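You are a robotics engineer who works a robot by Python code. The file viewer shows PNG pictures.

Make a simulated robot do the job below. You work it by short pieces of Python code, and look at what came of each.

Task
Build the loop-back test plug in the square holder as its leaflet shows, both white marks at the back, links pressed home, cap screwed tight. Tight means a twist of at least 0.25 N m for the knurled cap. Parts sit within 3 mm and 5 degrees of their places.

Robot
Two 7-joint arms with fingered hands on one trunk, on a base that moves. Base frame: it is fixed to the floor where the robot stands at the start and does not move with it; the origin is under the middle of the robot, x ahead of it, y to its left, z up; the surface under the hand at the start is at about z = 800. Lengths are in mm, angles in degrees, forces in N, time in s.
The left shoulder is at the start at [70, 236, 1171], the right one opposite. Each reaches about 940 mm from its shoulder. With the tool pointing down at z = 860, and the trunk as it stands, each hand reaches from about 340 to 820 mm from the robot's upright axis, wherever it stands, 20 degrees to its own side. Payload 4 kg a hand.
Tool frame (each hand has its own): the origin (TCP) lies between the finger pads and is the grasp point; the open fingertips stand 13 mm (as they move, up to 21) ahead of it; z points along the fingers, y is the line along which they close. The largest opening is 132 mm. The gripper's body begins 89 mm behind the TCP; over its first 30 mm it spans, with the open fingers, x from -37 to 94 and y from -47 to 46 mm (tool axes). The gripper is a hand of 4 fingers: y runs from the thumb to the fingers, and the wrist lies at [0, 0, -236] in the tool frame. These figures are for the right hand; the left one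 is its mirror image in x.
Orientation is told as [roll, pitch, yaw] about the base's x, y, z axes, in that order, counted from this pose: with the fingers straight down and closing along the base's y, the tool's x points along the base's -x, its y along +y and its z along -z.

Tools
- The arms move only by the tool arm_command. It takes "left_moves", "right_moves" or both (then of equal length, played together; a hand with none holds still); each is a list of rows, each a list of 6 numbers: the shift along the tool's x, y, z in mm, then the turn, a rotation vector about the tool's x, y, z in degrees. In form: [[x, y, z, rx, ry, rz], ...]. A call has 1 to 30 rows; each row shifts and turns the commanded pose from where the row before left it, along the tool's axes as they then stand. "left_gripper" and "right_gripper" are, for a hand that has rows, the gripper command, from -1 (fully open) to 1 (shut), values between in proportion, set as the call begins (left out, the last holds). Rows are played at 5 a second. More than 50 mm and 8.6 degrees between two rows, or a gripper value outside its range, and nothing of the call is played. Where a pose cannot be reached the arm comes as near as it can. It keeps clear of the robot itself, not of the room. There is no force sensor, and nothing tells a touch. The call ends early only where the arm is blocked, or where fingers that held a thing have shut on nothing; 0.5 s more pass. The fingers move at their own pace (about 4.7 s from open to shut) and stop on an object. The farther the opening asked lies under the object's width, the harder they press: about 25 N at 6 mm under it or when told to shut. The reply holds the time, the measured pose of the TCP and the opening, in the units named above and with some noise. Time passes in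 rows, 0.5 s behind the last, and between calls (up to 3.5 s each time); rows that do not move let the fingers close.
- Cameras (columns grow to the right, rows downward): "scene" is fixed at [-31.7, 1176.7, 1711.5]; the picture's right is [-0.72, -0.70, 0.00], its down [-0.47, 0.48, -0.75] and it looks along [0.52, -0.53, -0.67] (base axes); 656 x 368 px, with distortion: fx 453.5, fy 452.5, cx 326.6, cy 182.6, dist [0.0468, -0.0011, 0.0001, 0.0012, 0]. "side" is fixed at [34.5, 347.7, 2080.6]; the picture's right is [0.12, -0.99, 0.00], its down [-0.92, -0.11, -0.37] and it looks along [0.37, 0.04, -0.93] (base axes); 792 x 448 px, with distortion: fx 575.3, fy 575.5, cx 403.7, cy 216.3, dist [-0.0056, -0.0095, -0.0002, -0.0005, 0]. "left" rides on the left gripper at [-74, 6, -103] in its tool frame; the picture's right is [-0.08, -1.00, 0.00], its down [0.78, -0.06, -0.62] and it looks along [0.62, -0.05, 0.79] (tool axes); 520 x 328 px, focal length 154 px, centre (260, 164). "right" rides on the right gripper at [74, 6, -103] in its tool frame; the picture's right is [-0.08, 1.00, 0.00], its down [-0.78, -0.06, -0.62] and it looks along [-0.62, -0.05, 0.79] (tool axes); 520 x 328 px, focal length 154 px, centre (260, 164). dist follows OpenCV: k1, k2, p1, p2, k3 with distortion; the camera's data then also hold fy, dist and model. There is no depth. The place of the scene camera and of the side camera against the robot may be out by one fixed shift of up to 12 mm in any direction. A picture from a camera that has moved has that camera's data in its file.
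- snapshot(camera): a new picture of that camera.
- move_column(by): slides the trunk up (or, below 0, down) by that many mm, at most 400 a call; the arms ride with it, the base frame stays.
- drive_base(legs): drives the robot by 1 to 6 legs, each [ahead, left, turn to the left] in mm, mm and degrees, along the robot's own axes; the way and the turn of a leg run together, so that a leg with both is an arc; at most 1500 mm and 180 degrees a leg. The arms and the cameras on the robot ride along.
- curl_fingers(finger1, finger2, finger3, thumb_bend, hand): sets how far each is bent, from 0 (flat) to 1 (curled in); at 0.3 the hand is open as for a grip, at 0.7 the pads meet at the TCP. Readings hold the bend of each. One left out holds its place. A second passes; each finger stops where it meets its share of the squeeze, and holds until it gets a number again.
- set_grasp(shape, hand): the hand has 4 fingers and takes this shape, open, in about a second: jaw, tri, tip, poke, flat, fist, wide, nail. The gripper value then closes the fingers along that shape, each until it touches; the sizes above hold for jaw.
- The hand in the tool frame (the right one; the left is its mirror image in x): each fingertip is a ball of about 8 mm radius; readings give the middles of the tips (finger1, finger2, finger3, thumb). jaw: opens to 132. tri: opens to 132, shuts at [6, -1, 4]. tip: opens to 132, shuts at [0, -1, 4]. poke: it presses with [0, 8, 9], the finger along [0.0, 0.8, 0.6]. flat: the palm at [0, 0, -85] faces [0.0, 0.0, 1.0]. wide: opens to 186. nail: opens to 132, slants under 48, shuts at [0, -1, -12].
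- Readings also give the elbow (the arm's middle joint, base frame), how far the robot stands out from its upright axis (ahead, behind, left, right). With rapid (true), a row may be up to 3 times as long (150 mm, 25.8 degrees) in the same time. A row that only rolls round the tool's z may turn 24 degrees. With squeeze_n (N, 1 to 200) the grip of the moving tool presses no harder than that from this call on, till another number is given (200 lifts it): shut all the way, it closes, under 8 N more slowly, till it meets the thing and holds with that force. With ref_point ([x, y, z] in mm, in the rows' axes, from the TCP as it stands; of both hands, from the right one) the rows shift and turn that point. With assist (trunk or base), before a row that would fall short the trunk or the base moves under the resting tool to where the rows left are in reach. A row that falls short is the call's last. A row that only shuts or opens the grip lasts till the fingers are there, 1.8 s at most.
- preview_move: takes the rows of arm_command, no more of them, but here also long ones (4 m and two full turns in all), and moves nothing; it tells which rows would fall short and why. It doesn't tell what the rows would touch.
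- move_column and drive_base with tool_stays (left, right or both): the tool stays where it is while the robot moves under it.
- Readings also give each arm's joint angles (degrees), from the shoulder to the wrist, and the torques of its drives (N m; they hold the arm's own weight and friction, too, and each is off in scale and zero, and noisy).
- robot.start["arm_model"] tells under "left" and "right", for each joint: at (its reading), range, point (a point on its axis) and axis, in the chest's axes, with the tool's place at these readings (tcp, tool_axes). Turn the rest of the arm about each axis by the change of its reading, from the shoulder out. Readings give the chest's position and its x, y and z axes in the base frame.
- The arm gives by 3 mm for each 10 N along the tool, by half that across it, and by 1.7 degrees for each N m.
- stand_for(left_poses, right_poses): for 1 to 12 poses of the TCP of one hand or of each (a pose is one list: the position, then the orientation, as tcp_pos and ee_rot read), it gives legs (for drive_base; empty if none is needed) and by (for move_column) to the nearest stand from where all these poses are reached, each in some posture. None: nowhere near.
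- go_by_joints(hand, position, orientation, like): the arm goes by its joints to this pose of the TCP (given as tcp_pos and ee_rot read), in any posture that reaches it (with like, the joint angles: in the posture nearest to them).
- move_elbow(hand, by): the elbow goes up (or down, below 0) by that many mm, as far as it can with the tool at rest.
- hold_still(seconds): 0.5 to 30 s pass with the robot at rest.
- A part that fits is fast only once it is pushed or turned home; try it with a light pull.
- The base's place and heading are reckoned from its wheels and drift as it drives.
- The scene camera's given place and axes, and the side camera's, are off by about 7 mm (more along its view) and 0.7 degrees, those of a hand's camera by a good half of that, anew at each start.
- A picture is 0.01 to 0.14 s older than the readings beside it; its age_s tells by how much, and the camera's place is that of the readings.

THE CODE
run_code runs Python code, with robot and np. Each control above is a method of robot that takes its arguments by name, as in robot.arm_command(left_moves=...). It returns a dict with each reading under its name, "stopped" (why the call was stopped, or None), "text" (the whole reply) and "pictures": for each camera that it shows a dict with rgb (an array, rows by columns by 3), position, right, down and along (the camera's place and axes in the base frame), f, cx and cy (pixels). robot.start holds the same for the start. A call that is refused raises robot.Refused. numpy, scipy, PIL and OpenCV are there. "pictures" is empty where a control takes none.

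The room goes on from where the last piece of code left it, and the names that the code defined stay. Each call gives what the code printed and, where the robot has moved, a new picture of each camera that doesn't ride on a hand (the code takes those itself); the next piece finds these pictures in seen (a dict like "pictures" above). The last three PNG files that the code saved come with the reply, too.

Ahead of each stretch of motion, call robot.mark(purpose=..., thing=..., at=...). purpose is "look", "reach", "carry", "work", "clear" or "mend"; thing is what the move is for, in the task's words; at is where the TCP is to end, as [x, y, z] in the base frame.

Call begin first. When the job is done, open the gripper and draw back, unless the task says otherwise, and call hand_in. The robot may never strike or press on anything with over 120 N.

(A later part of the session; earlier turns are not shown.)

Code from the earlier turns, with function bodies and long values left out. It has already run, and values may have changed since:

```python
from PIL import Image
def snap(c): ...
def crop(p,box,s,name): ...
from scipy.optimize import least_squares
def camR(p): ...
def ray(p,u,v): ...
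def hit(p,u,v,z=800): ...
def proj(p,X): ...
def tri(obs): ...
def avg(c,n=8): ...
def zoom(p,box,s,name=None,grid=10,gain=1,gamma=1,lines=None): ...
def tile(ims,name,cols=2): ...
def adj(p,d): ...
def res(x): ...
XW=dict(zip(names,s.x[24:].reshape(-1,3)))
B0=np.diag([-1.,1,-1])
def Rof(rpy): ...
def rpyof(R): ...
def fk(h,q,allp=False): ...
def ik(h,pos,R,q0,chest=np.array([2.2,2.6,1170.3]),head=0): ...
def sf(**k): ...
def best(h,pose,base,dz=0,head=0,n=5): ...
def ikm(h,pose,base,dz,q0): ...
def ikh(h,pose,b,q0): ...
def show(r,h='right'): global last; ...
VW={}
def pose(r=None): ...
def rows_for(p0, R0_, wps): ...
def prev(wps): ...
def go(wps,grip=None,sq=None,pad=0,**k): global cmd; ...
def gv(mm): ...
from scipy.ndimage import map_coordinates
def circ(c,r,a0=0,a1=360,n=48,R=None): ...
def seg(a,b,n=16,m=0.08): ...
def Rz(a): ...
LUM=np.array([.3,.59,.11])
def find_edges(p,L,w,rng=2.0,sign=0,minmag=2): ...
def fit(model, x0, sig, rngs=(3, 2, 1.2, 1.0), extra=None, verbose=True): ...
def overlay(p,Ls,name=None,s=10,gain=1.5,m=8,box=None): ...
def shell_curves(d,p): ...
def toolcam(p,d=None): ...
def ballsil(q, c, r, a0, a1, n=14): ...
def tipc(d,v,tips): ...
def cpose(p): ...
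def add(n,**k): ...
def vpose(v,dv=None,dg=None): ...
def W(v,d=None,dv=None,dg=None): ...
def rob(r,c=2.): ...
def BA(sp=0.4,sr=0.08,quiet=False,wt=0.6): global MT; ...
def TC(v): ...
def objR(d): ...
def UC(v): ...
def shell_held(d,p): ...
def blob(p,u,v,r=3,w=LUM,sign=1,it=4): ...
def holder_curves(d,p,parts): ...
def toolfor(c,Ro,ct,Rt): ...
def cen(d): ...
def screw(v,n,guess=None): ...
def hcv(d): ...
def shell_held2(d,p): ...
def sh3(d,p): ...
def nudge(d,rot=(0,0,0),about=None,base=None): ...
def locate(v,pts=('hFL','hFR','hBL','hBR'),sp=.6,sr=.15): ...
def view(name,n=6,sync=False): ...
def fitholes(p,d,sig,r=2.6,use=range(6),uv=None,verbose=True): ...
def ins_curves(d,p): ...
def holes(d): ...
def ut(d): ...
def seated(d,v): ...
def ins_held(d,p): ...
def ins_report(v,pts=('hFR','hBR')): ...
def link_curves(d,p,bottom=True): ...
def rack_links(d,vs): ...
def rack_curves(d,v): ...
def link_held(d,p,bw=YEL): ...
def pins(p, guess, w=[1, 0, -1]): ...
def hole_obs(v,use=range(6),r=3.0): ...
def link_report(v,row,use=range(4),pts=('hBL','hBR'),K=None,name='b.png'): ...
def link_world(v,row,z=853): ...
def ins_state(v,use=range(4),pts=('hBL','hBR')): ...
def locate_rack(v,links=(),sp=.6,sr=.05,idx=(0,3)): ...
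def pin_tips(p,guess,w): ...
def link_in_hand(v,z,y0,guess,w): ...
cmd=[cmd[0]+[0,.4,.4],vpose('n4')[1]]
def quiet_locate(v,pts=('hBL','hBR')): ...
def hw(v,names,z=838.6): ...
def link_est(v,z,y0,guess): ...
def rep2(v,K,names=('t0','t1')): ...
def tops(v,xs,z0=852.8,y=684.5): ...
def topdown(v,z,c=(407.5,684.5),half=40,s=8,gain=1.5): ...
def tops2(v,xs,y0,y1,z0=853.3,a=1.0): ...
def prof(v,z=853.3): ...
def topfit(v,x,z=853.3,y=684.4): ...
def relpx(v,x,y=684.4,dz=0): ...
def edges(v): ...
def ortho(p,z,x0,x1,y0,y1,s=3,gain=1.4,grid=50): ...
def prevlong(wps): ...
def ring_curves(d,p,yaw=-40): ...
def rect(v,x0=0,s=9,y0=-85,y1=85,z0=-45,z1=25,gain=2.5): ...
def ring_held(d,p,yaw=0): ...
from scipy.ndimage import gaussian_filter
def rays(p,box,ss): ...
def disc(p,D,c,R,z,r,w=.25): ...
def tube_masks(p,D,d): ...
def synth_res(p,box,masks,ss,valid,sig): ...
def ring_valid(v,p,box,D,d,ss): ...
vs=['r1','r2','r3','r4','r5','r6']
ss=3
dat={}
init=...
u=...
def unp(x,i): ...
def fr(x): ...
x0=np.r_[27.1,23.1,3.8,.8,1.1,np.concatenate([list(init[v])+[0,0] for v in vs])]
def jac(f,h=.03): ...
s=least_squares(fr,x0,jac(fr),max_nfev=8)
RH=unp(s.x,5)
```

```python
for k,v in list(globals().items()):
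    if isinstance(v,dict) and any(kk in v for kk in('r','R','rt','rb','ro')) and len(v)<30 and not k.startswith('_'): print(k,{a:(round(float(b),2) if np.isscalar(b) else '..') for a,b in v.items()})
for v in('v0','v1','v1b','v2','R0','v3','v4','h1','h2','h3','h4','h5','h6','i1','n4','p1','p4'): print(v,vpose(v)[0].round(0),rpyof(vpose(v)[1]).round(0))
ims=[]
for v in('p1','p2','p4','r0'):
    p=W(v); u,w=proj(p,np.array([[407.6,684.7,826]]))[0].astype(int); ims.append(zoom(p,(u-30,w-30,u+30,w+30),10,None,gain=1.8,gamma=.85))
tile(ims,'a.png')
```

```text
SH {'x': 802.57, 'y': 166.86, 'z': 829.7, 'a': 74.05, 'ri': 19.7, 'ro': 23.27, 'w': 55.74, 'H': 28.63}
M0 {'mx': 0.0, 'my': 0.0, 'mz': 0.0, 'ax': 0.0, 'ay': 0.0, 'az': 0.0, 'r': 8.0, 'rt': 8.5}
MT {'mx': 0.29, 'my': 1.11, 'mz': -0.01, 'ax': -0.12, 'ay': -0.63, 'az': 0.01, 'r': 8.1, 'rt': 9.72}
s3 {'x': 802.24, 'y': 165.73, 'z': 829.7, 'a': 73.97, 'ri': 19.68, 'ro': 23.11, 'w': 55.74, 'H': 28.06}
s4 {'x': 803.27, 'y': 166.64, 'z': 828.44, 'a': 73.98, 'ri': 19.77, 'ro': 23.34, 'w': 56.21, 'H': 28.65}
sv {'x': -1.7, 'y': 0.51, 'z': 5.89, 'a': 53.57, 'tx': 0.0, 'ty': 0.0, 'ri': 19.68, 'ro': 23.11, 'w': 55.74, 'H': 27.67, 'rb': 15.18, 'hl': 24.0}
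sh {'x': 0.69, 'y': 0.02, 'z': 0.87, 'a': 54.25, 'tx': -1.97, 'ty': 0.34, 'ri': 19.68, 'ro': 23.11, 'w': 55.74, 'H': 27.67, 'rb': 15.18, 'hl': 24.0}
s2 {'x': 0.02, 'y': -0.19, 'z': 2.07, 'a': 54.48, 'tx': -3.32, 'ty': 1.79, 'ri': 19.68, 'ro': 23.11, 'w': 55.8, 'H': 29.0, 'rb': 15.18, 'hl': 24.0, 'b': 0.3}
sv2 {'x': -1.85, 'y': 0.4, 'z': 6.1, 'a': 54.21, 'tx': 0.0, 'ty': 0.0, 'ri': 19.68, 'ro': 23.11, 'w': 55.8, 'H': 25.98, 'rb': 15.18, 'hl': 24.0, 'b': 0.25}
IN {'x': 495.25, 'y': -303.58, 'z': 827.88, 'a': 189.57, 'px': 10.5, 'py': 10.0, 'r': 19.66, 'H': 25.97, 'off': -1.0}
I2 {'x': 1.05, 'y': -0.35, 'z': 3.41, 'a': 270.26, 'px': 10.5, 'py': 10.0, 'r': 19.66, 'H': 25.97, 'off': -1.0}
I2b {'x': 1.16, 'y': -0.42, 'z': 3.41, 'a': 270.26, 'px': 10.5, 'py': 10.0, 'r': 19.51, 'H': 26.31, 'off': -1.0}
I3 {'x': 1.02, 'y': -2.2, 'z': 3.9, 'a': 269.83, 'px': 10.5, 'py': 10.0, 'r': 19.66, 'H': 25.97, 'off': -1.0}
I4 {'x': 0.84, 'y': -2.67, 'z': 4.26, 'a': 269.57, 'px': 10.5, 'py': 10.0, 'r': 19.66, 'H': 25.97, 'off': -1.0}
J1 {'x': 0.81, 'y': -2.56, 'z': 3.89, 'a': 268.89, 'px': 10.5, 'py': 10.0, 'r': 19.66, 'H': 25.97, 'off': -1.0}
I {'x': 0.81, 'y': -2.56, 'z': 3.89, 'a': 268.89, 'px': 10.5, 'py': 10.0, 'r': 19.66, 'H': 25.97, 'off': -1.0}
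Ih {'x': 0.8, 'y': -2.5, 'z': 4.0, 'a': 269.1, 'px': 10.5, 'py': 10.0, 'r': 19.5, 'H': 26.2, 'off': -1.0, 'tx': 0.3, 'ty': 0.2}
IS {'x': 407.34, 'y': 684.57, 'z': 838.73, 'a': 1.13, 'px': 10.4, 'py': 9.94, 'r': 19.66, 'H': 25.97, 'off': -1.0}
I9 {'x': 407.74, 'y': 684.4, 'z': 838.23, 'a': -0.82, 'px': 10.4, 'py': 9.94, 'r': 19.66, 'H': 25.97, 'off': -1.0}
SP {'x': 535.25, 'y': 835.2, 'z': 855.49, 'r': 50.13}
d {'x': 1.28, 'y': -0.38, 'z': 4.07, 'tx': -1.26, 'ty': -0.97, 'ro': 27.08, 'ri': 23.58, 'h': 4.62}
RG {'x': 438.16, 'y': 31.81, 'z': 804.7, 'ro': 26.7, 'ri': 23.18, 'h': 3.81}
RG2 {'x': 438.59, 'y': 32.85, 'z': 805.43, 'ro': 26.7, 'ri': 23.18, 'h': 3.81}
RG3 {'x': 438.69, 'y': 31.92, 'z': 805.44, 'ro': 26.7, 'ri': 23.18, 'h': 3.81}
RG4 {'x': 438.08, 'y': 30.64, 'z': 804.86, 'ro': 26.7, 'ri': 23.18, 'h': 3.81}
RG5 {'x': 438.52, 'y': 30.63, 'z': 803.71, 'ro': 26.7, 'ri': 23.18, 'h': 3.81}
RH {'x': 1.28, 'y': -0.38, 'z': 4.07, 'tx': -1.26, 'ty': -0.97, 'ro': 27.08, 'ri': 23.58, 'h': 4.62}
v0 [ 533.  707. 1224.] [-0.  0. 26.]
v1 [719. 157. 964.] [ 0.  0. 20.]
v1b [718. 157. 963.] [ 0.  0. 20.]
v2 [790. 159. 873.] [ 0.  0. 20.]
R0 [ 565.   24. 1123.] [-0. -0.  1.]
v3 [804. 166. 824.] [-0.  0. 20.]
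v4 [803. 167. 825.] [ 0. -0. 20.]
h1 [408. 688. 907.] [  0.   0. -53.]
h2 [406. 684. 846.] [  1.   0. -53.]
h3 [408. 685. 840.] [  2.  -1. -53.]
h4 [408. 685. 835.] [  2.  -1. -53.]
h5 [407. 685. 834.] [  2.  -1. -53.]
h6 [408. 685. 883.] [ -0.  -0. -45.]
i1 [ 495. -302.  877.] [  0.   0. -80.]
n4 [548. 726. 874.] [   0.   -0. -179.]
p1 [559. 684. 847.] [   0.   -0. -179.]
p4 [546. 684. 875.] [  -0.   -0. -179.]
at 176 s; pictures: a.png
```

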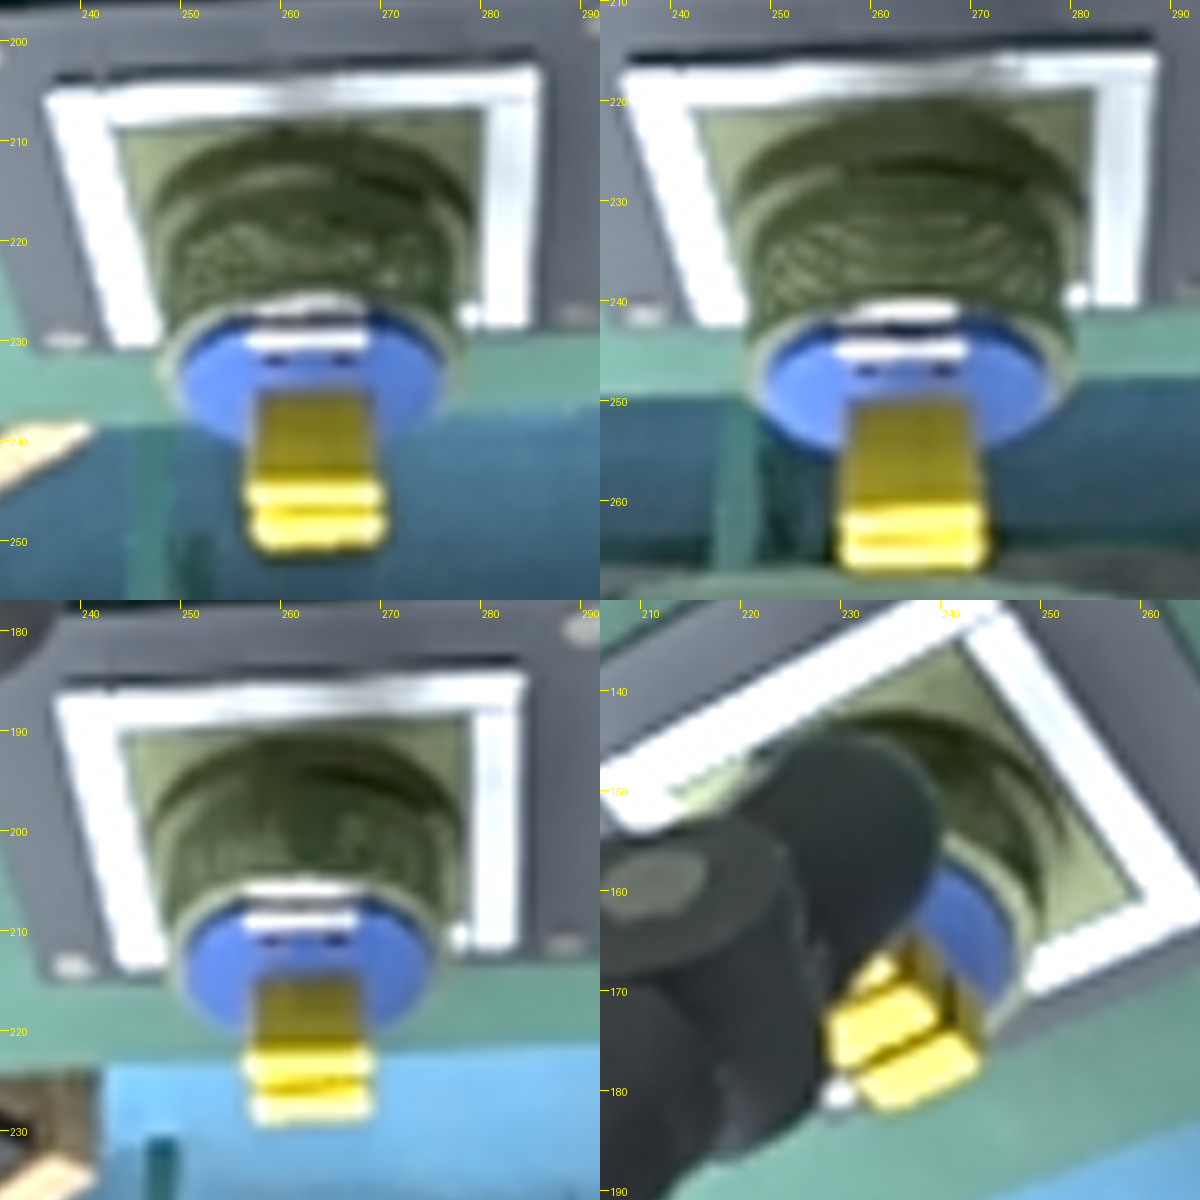

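```python
robot.mark(purpose='carry',thing='O-ring',at=[407.6,684.7,822.])
Rr=Rof([0.85,0.8,91.4]); rb=np.array([1.25,-.45,-.4])  # ring bottom centre, upright tool frame
tt=np.array([407.6,684.9,836.2])-Rr@B0@rb; print(tt)
c=cmd[0].copy()
path=[(c+[0,0,42],cmd[1],14),((448,38,890),[0,0,-34],26),((520,100,910),[0,0,-18],36),((580,290,925),[0,0,20],42,8.5),((515,490,918),[0,0,58],44,8.5),((432,650,892),[.5,.5,85],38,8.5),(tt+[4,-6,40],Rr,20),(tt+[0,0,27],Rr,10),(tt+[0,0,11],Rr,6)]
prev(path); go(path)
view('s1',8); quiet_locate('s1',pts=('hFR','hBR'))
zoom(W('s1'),(180,70,340,200),8,'a.png',grid=10,gain=1.6,gamma=.9,lines=[XW[n][None] for n in('hFL','hFR','hBL','hBR')])
```

```text
[407.1865145  683.64532242 836.62404471]
29 rows: every row is in reach
right fingertips at the last pose, as now bent (base frame): [[322.0, 658.0, 849.0], [378.0, 682.0, 859.0], [316.0, 704.0, 852.0], [441.0, 684.0, 859.0]]
t 182.8 stop None | pos [407.4, 681.9, 849.5] rot [1.0, 0.7, 91.3] gap 46.8 
 q [92.8, 0.8, -113.2, 94.6, -66.6, 2.0, 28.0] tq [12.44, 1.27, 11.8, 0.17, 0.11, -0.13, 0.01] 
 tips [[23.1, 85.6, -0.6], [0.1, 29.9, -10.8], [-22.9, 91.3, -3.3], [-0.1, -33.7, -11.5]] bend [0.16, 0.6, 0.12, 0.42] chest [39.9, 451.5, 1270.2]
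 err [ 0.2 -1.7  1.9] [ 0.1   0.15 -0.1 ]
s1 tcp [406.7  682.78 849.26] [ 1.04  0.66 91.38] | minus cmd [-0.49 -0.86  1.64] [ 0.14  0.19 -0.02]
s1 tool [408.18 683.77 848.7 ] [ 1.03  0.65 91.39] minus cmd [1.   0.12 1.08] dv [ 1.49  0.98 -0.56  0.01 -0.01  0.01]
at 183 s; pictures: scene, side, a.png
```

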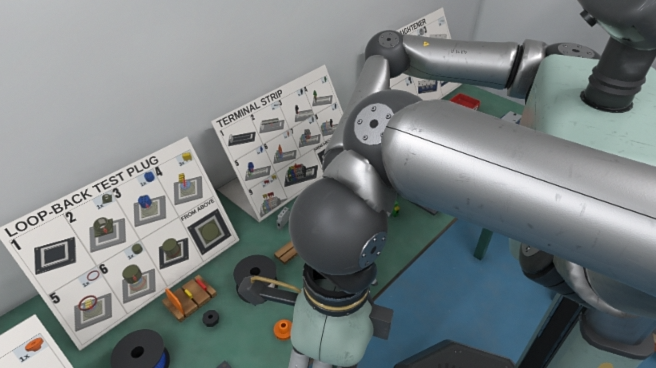

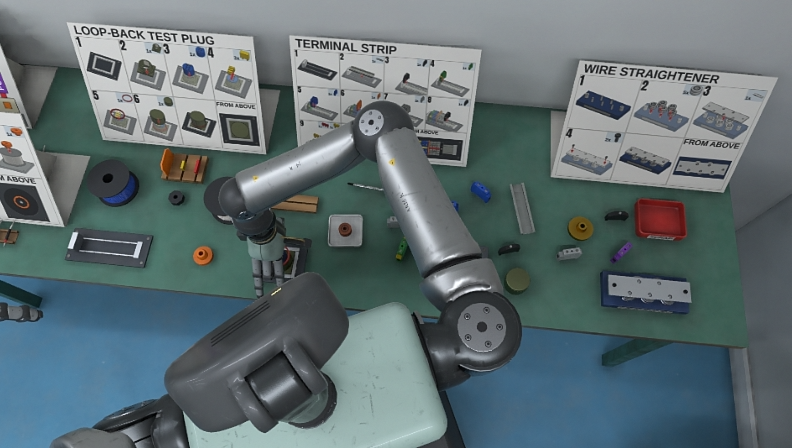

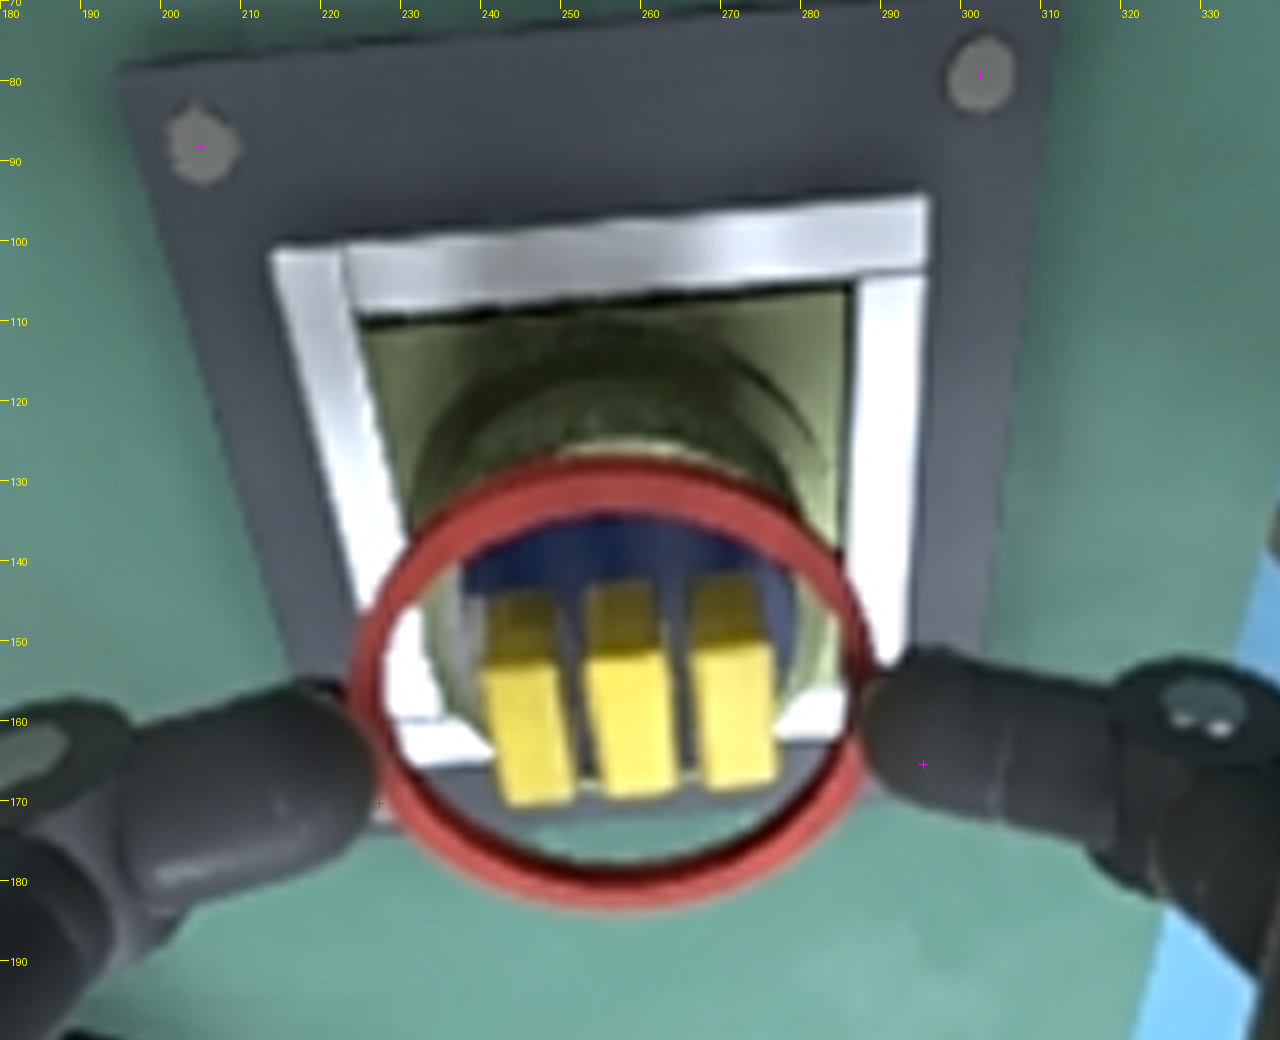

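```python
v='s1'; p=W(v)
print([topfit(v,x,y=685) for x in(396.6,407.1,417.6)])
def rim_curves(d,p):
    c=cen(d); return [(p,circ(c,d['ro'],255,290,14),LUM,0),(p,circ(c,d['ro'],18,50,12),LUM,0),(p,circ(c,d['ro'],135,160,12),LUM,0),(p,circ(c,d['ro'],170,195,8),LUM,0)]
B=fit(lambda d:rim_curves(d,p),dict(x=407.4,y=685,z=836.2,ro=23),dict(x=2,y=2,ro=.5),rngs=(1.5,1,.8))
def fl(d,p):
    c=np.array([d['x'],d['y'],811.]);R=Rz(d['a']);h=d['w']/2;K=lambda x,y:c+R@[x,y,0]
    return [seg(K(-h,-h),K(h,-h)),seg(K(-h,-h),K(-h,h)),seg(K(h,-h),K(h,h))]
t,R=vpose(v); cw=t+R@B0@cen(RH); Rw=R@B0@objR(dict(RH,a=0)); print('ring top',cw.round(2),'normal',np.degrees(Rw[:2,2]).round(2))
Ls=[circ(cw,RH['ro'],R=Rw),circ(cw,RH['ri'],R=Rw),circ(cw-Rw@[0,0,RH['h']],RH['ri'],-70,70,R=Rw),circ(cw-Rw@[0,0,RH['h']],RH['ro'],110,250,R=Rw),circ(cen(B),B['ro'])]+fl(dict(B,a=1.4,w=55.8),p)
zoom(p,(210,95,305,190),12,'a.png',grid=10,gain=1.6,gamma=.9,lines=Ls)
```

```text
[[396.84, 685.22, 3.05, 7.47, 17.34], [407.3, 685.75, 2.06, 7.9, 17.36], [417.81, 686.19, 1.41, 7.11, 17.3]]
x=407.44±0.12 y=685.25±0.09 ro=23.21±0.08
  curves: [(14, 0.11), (8, 0.2), (5, 0.82), (4, 0.31)]
ring top [408.6  685.1  852.75] normal [-0.22 -0.32]
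at 183 s; pictures: a.png
```

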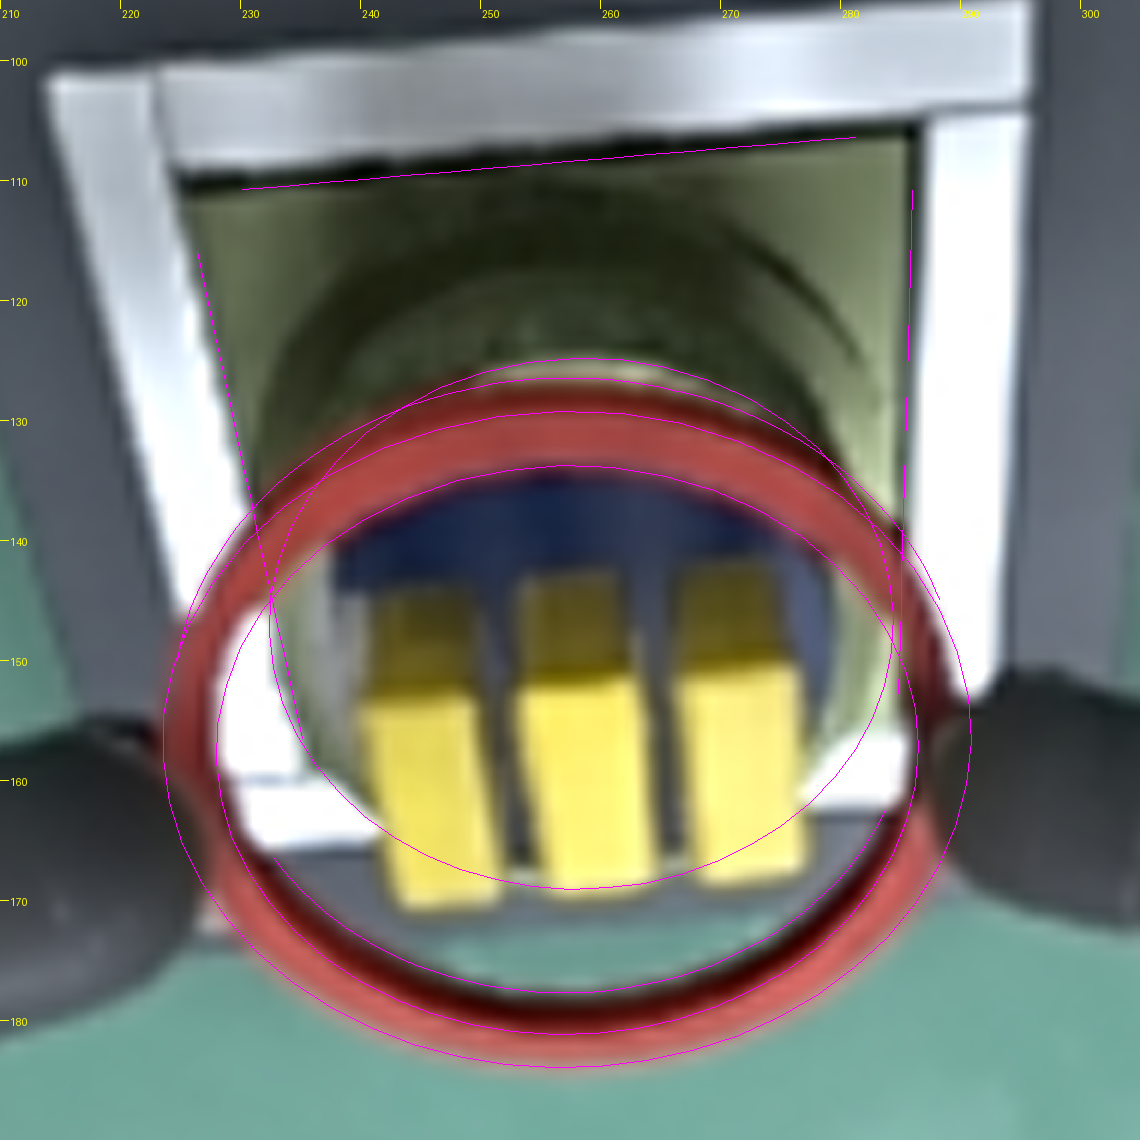

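```python
def ring_rep(v,name='a.png'):
    t,R=quiet_locate(v,pts=('hFR','hBR')); p=W(v); cw=t+R@B0@cen(RH); Rw=R@B0@objR(dict(RH,a=0)); cb=cw-Rw@[0,0,4.3]
    print('ring bottom - rim',(cb-[407.55,685.25,836.2]).round(2),'normal',np.degrees(Rw[:2,2]).round(2))
    Ls=[circ(cw,RH['ro'],R=Rw),circ(cw,RH['ri'],R=Rw),circ(cb,RH['ri'],-70,70,R=Rw),circ(cb,RH['ro'],110,250,R=Rw)]
    tile([zoom(p,(215,100,300,190),9,None,grid=10,gain=1.6,gamma=.9,lines=L) for L in(None,Ls)],name)
go([(*nudge([-0.75,0.1,-10.2]),2.6)])
view('s2',8); ring_rep('s2')
```

```text
t 183.9 stop None | pos [407.2, 683.7, 837.3] rot [1.0, 0.7, 91.3] gap 46.8 
 q [91.6, 0.4, -113.9, 93.5, -65.9, 1.3, 27.5] tq [12.78, -0.03, 10.33, 0.3, 0.02, 0.05, -0.05] 
 tips [[23.1, 85.6, -0.6], [0.1, 29.9, -10.8], [-22.9, 91.3, -3.3], [-0.1, -33.7, -11.5]] bend [0.16, 0.6, 0.12, 0.42] chest [39.9, 451.5, 1270.2]
 err [ 0.8 -0.  -0.1] [ 0.1   0.15 -0.1 ]
s2 tcp [407.   684.21 837.43] [ 1.03  0.64 91.32] | minus cmd [0.56 0.47 0.01] [ 0.16  0.18 -0.08]
s2 tool [407.16 684.03 837.52] [ 1.02  0.64 91.33] minus cmd [0.72 0.29 0.1 ] dv [ 0.16 -0.18  0.08 -0.   -0.    0.01]
ring bottom - rim [0.04 0.14 1.07] normal [-0.23 -0.33]
at 184 s; pictures: scene, side, a.png
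```

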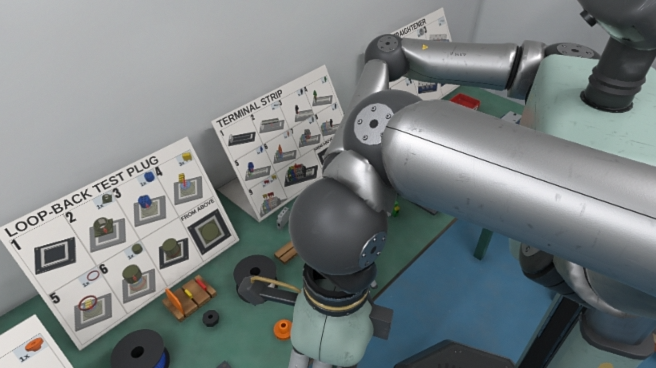

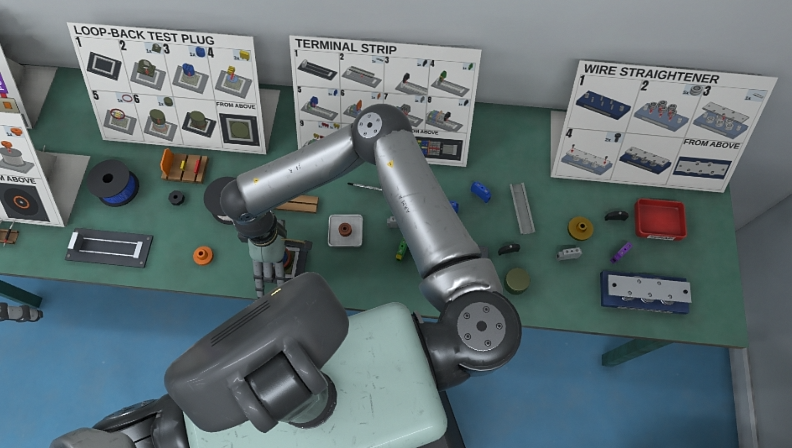

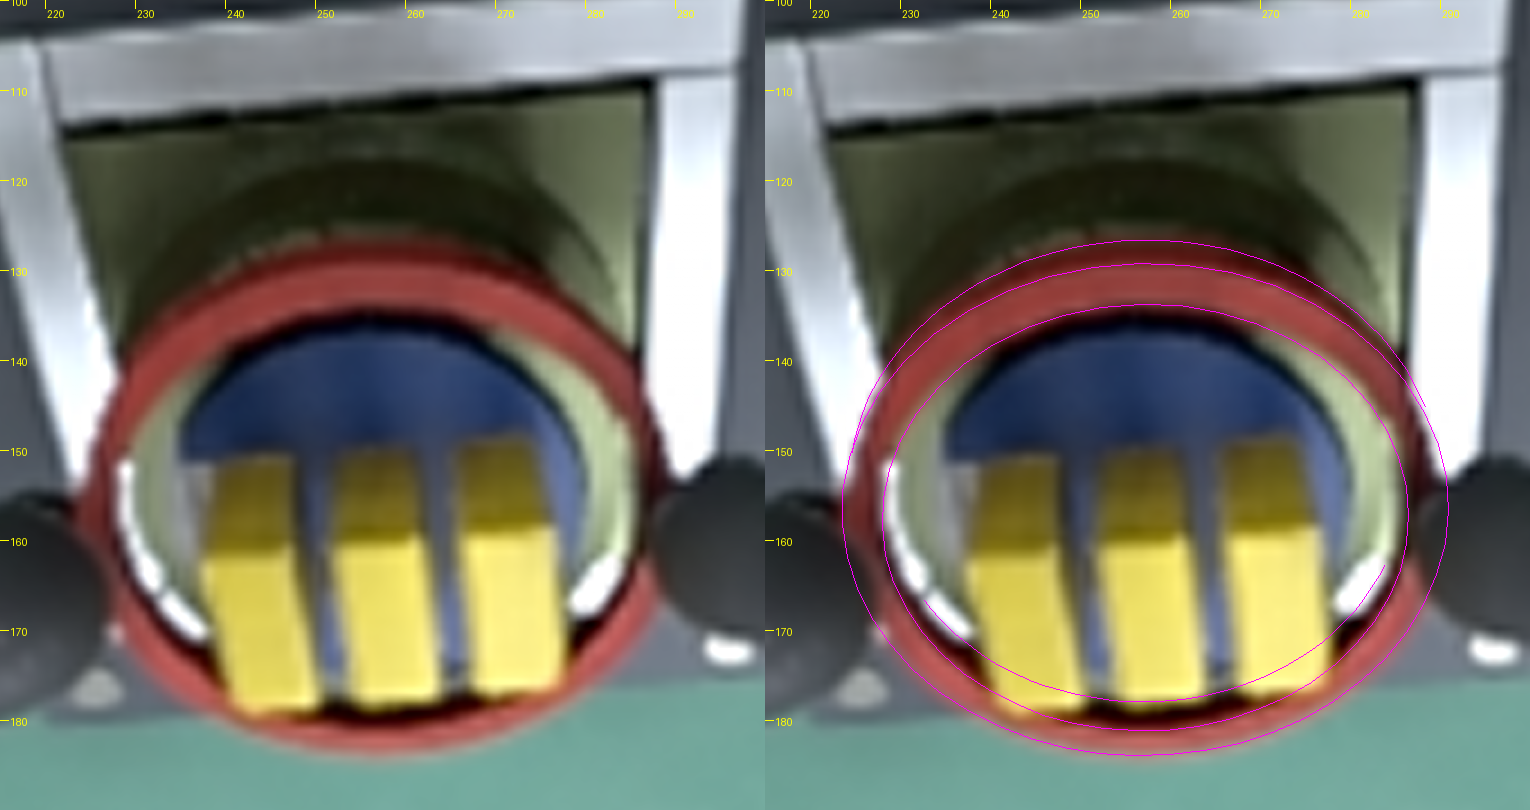

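```python
v='s2'; p=W(v); t,R=vpose(v); cw=t+R@B0@cen(RH); Rw=R@B0@objR(dict(RH,a=0)); cb=cw-Rw@[0,0,4.3]
tile([zoom(p,(222,140,292,185),18,None,grid=10,gain=1.0,lines=L) for L in(None,[circ(cb,23.58,-100,100,R=Rw),circ([407.55,685.25,836.2],23)])],'a.png',cols=1)
rs=np.arange(19,28,.05)
for a in(0,10,20,30,40,50,130,140,150,160,170):
    X=np.array([407.55,685.25,836.2])+rs[:,None]*[np.cos(np.radians(a)),np.sin(np.radians(a)),0]; uv=proj(p,X); I=map_coordinates(p['f32']@LUM,[uv[:,1],uv[:,0]],order=3); g=np.gradient(I); k=I.argmax()
    print(a,'rise',rs[g[:k+1].argmax()].round(2),'fall',rs[k+g[k:].argmin()].round(2),'peak',I.max().round(0))
```

```text
0 rise 23.15 fall 24.5 peak 137.0
10 rise 22.7 fall 24.35 peak 149.0
20 rise 23.3 fall 24.7 peak 131.0
30 rise 22.65 fall 24.75 peak 171.0
40 rise 19.0 fall 23.55 peak 122.0
50 rise 23.0 fall 26.75 peak 124.0
130 rise 22.1 fall 26.55 peak 145.0
140 rise 19.0 fall 23.95 peak 144.0
150 rise 21.8 fall 24.45 peak 240.0
160 rise 22.2 fall 24.1 peak 187.0
170 rise 22.15 fall 23.6 peak 138.0
at 184 s; pictures: a.png
```

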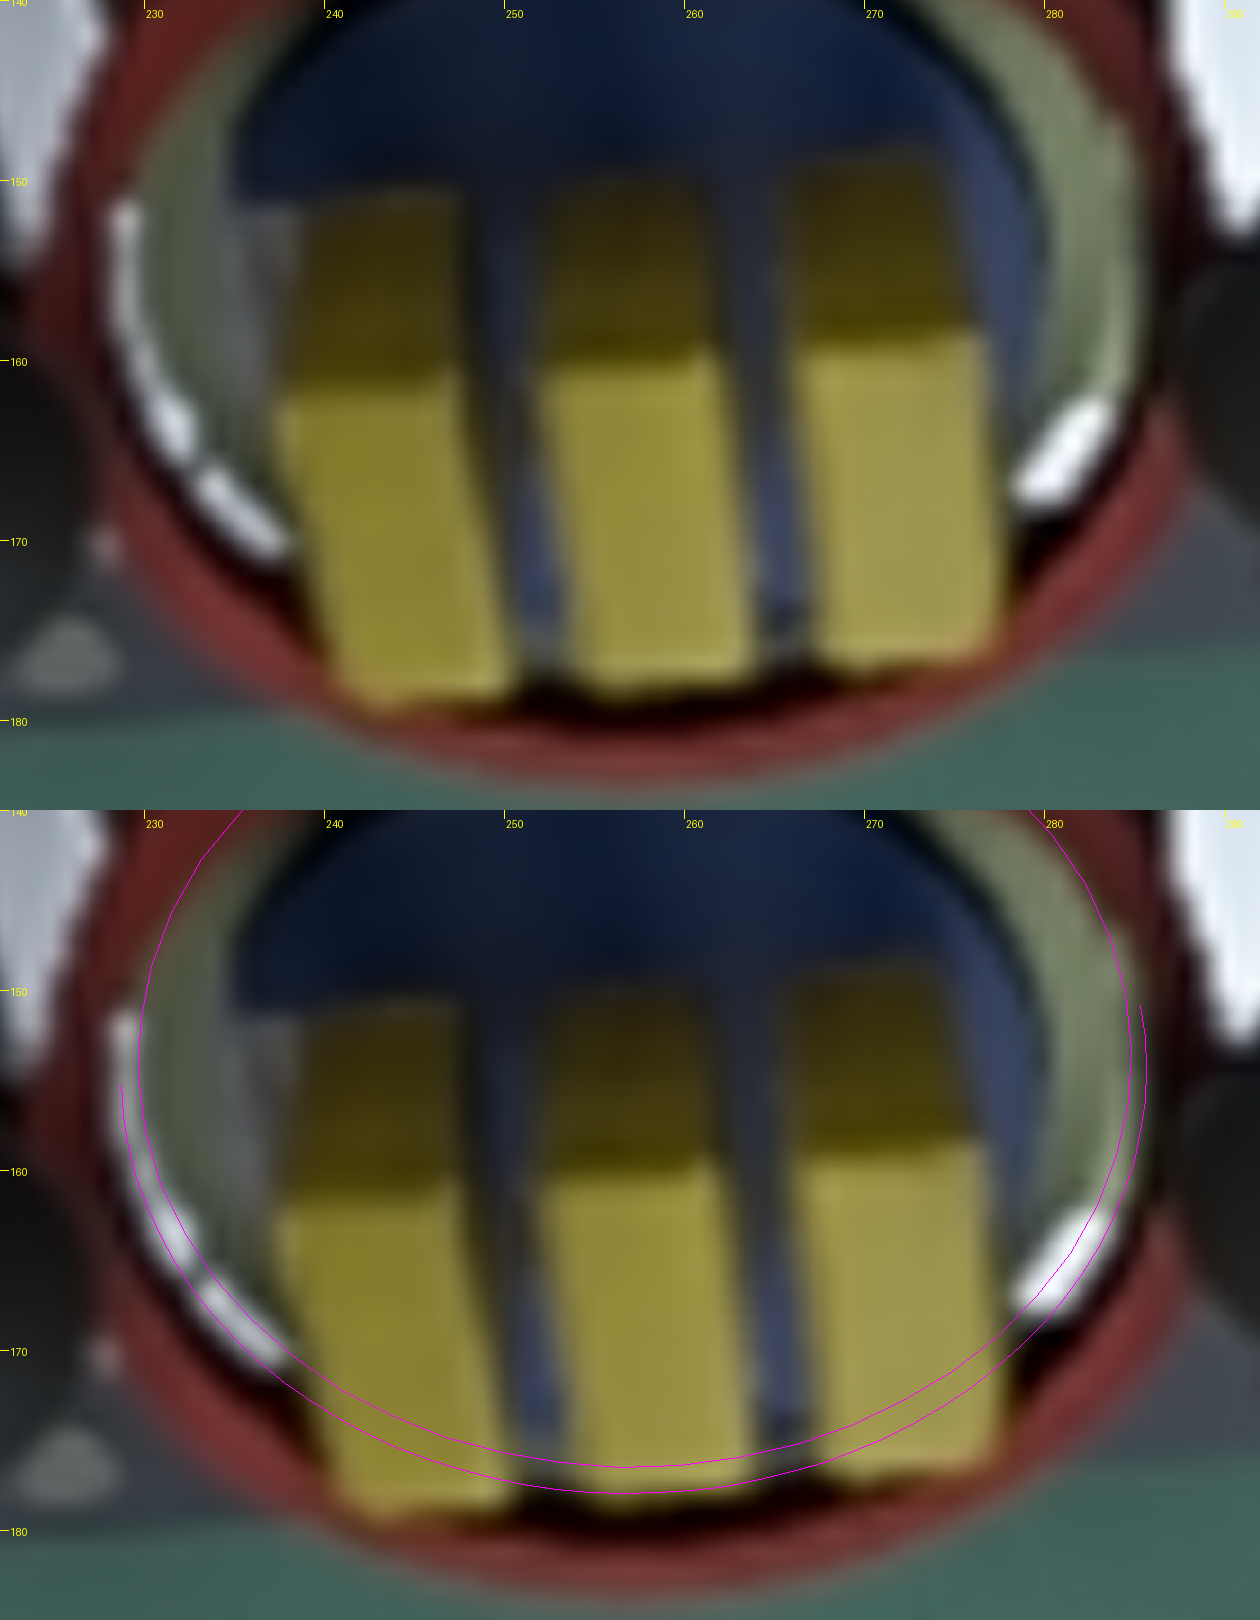

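```python
go([(*nudge([0,-0.1,-4.6]),1.2)])
view('s3',8); ring_rep('s3')
```

```text
t 185.1 stop None | pos [407.1, 683.5, 832.9] rot [1.0, 0.7, 91.3] gap 46.8 
 q [91.1, 0.3, -114.3, 93.2, -65.6, 0.9, 27.2] tq [12.4, 0.67, 10.49, -0.85, 0.18, -0.07, -0.08] 
 tips [[23.1, 85.6, -0.6], [0.1, 29.9, -10.8], [-22.9, 91.3, -3.3], [-0.1, -33.7, -11.5]] bend [0.16, 0.6, 0.12, 0.42] chest [39.9, 451.6, 1270.2]
 err [ 0.7 -0.1  0.1] [ 0.1   0.15 -0.1 ]
s3 tcp [406.44 683.36 832.55] [ 1.03  0.67 91.33] | minus cmd [-0.   -0.28 -0.27] [ 0.13  0.18 -0.07]
s3 tool [406.6  683.68 832.81] [ 1.02  0.67 91.35] minus cmd [ 0.17  0.04 -0.02] dv [ 0.17  0.32  0.26 -0.   -0.    0.02]
ring bottom - rim [-0.51 -0.21 -3.64] normal [-0.23 -0.3 ]
at 185 s; pictures: scene, side, a.png
```

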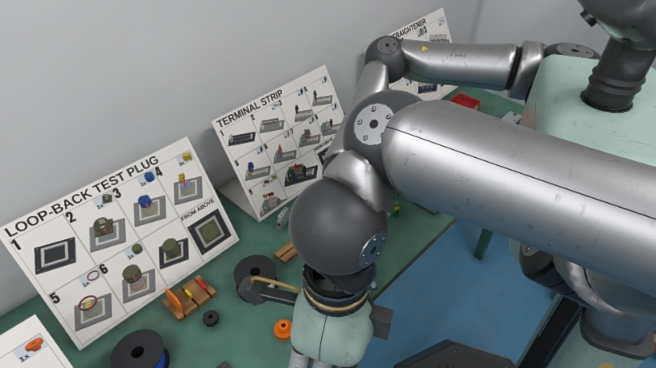

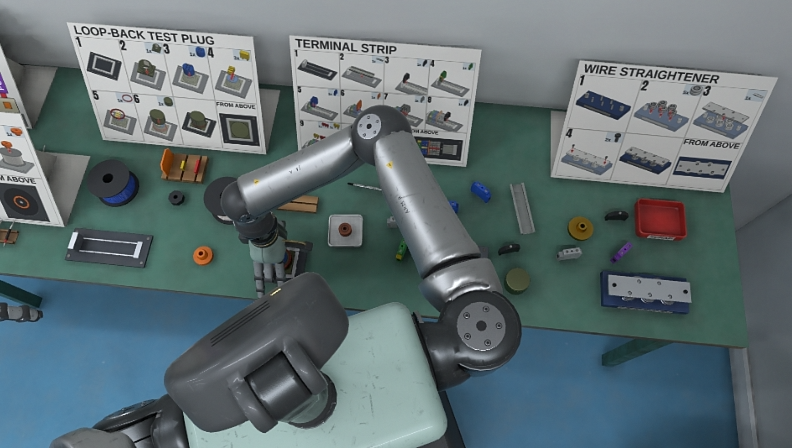

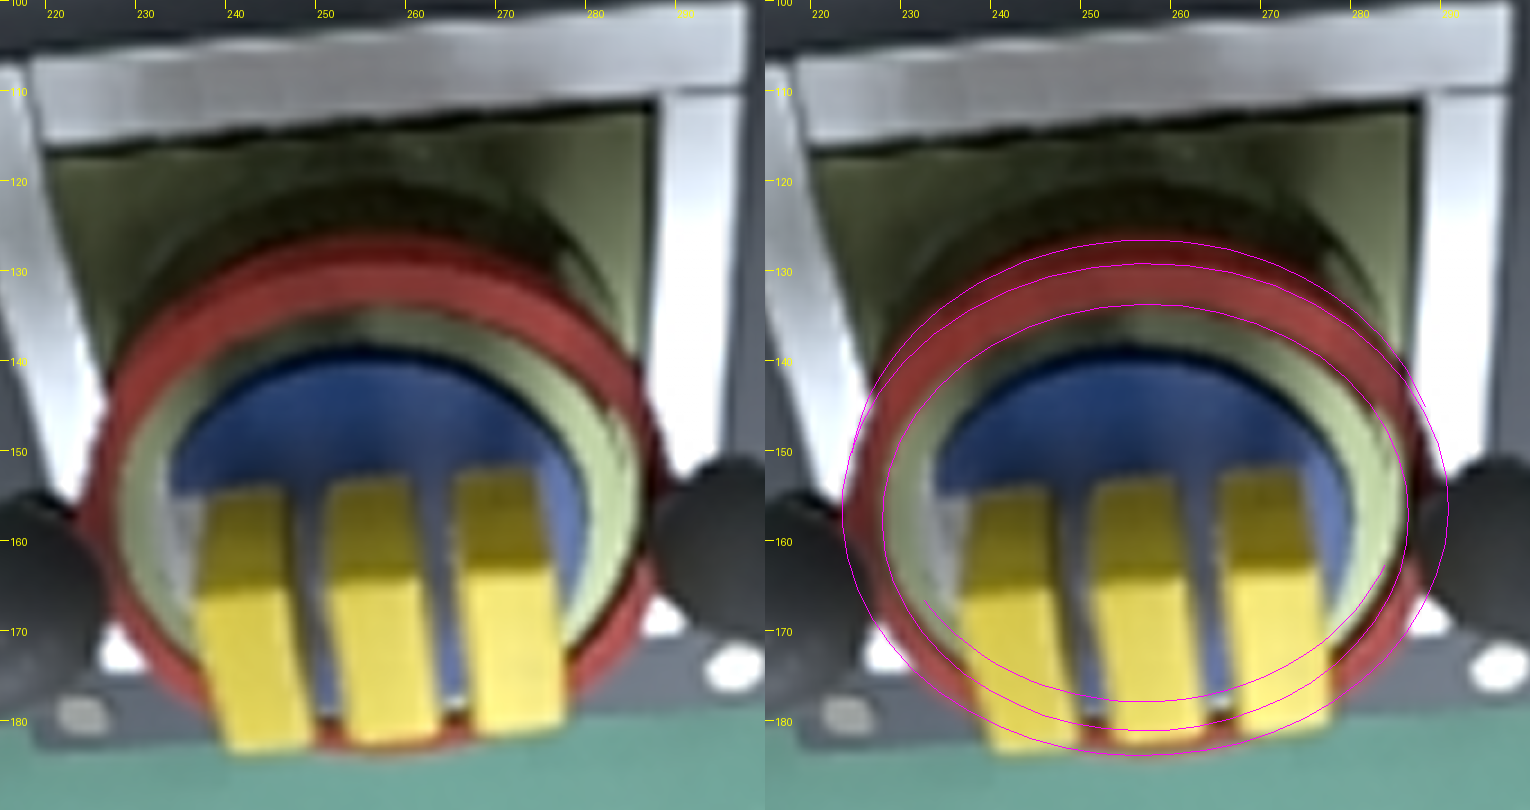

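```python
go([(*nudge([0.3,0,-7.6]),1.6)])
view('s4',8); ring_rep('s4')
```

```text
t 186.4 stop None | pos [408.5, 682.4, 826.0] rot [1.0, 0.7, 91.3] gap 46.8 
 q [90.4, 0.2, -114.8, 92.6, -65.2, 0.4, 26.8] tq [11.93, 0.56, 10.63, -0.31, 0.18, 0.0, -0.17] 
 tips [[23.1, 85.6, -0.6], [0.1, 29.9, -10.8], [-22.9, 91.3, -3.3], [-0.1, -33.7, -11.5]] bend [0.16, 0.6, 0.12, 0.42] chest [39.8, 451.6, 1270.2]
 err [ 1.8 -1.2  0.8] [ 0.1   0.15 -0.1 ]
s4 tcp [407.24 682.42 825.42] [ 1.07  0.61 91.38] | minus cmd [ 0.51 -1.22  0.2 ] [ 0.19  0.22 -0.02]
s4 tool [407.3  683.15 825.79] [ 1.06  0.61 91.41] minus cmd [ 0.56 -0.5   0.57] dv [ 0.06  0.72  0.36 -0.   -0.01  0.02]
ring bottom - rim [  0.18  -0.75 -10.66] normal [-0.19 -0.36]
at 186 s; pictures: scene, side, a.png
```

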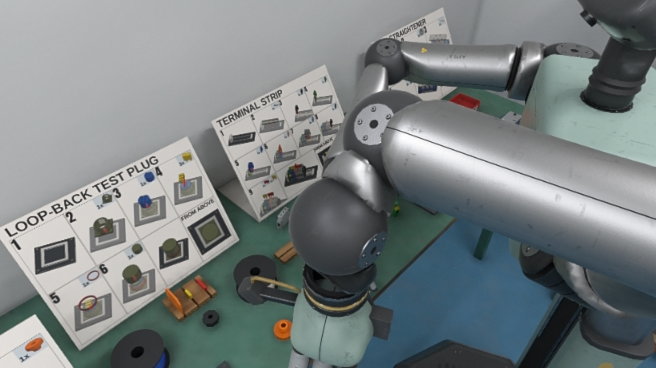

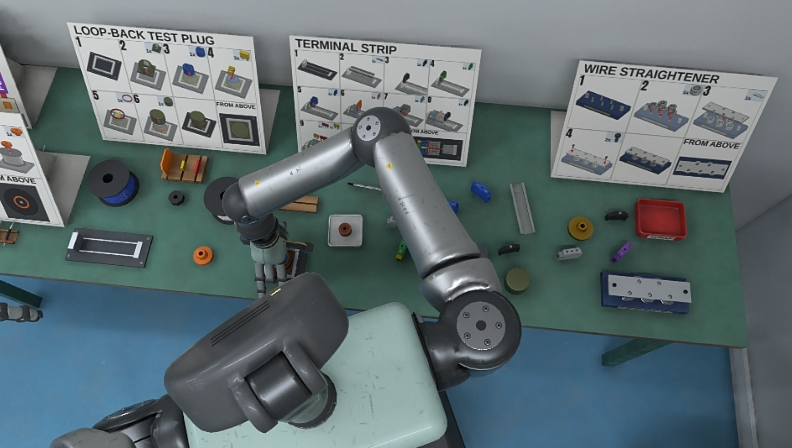

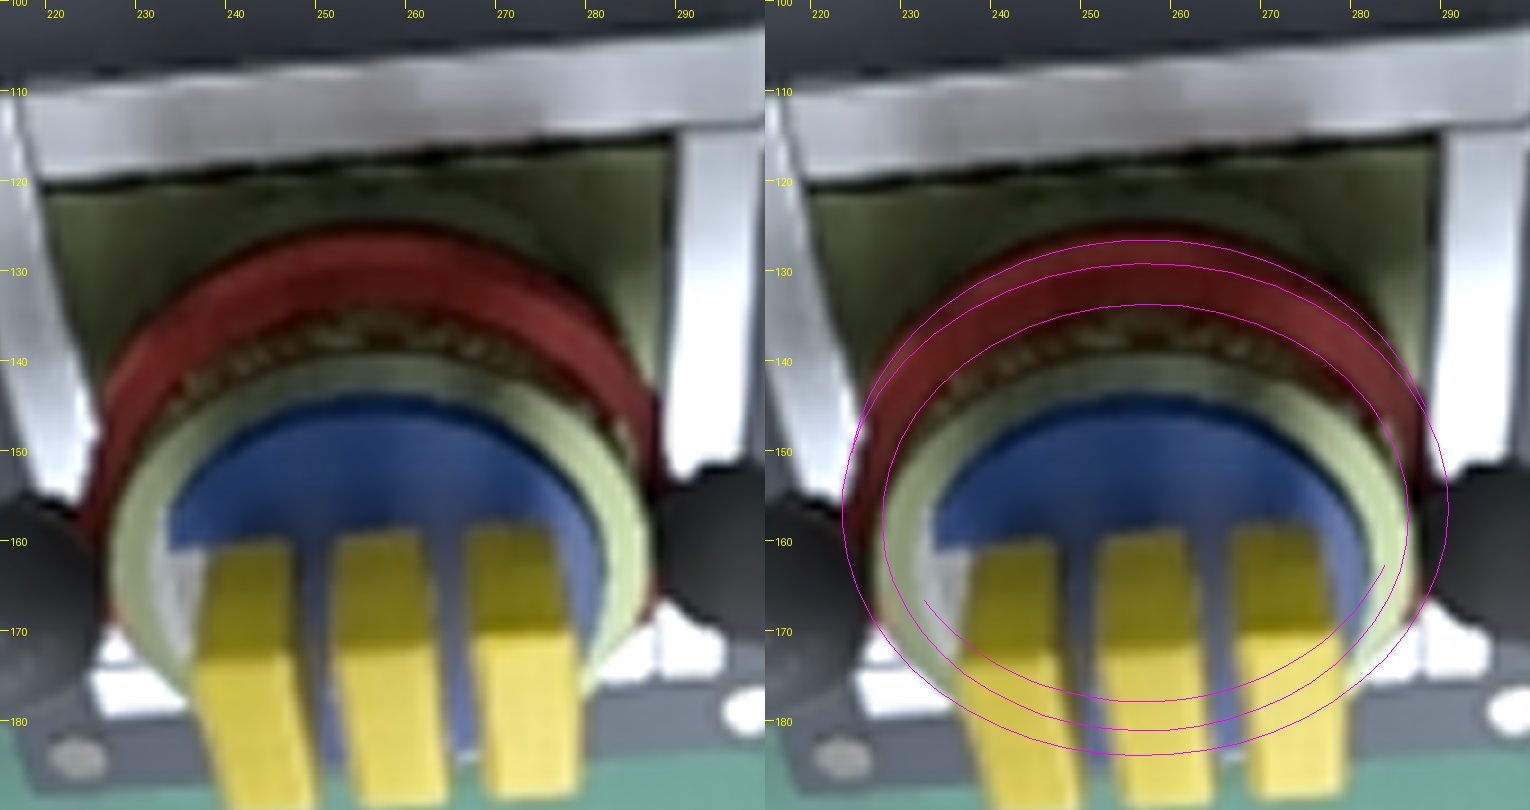

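```python
go([(*nudge([0,0.35,-6.0]),1.5)])
view('s5',8); ring_rep('s5')
ims=[]
for v,box in(('p2',(240,212,290,252)),('c1',(230,92,280,132))):
    p=W(v); c=np.array([407.5,684.6 if v=='c1' else 684.3,0]); 
    for L in(None,[circ(c+[0,0,811],26.5,-90,90),circ(c+[0,0,818],26.5,-90,90),circ(c+[0,0,818],23,-90,90),circ(c+[0,0,836.2],23,-90,90)]): ims.append(zoom(p,box,13,None,gain=1.8,gamma=.85,lines=L))
tile(ims,'b.png')
```

```text
t 187.6 stop None | pos [407.1, 683.7, 820.2] rot [1.0, 0.7, 91.3] gap 46.6 
 q [89.8, -0.1, -115.2, 91.8, -64.8, 0.0, 26.4] tq [12.5, -0.12, 10.82, -0.67, 0.12, -0.1, -0.07] 
 tips [[23.1, 85.6, -0.6], [0.1, 29.9, -10.8], [-22.9, 91.3, -3.3], [0.3, -33.6, -12.3]] bend [0.16, 0.61, 0.12, 0.42] chest [39.7, 451.4, 1270.2]
 err [ 0.4 -0.3  1. ] [ 0.1   0.15 -0.1 ]
s5 tcp [407.02 683.2  820.49] [ 1.02  0.67 91.36] | minus cmd [ 0.28 -0.79  1.27] [ 0.12  0.17 -0.04]
s5 tool [406.8  683.45 820.23] [ 1.01  0.67 91.37] minus cmd [ 0.06 -0.54  1.  ] dv [-0.22  0.25 -0.27  0.   -0.    0.01]
ring bottom - rim [ -0.32  -0.44 -16.23] normal [-0.24 -0.3 ]
at 188 s; pictures: scene, side, a.png, b.png
```

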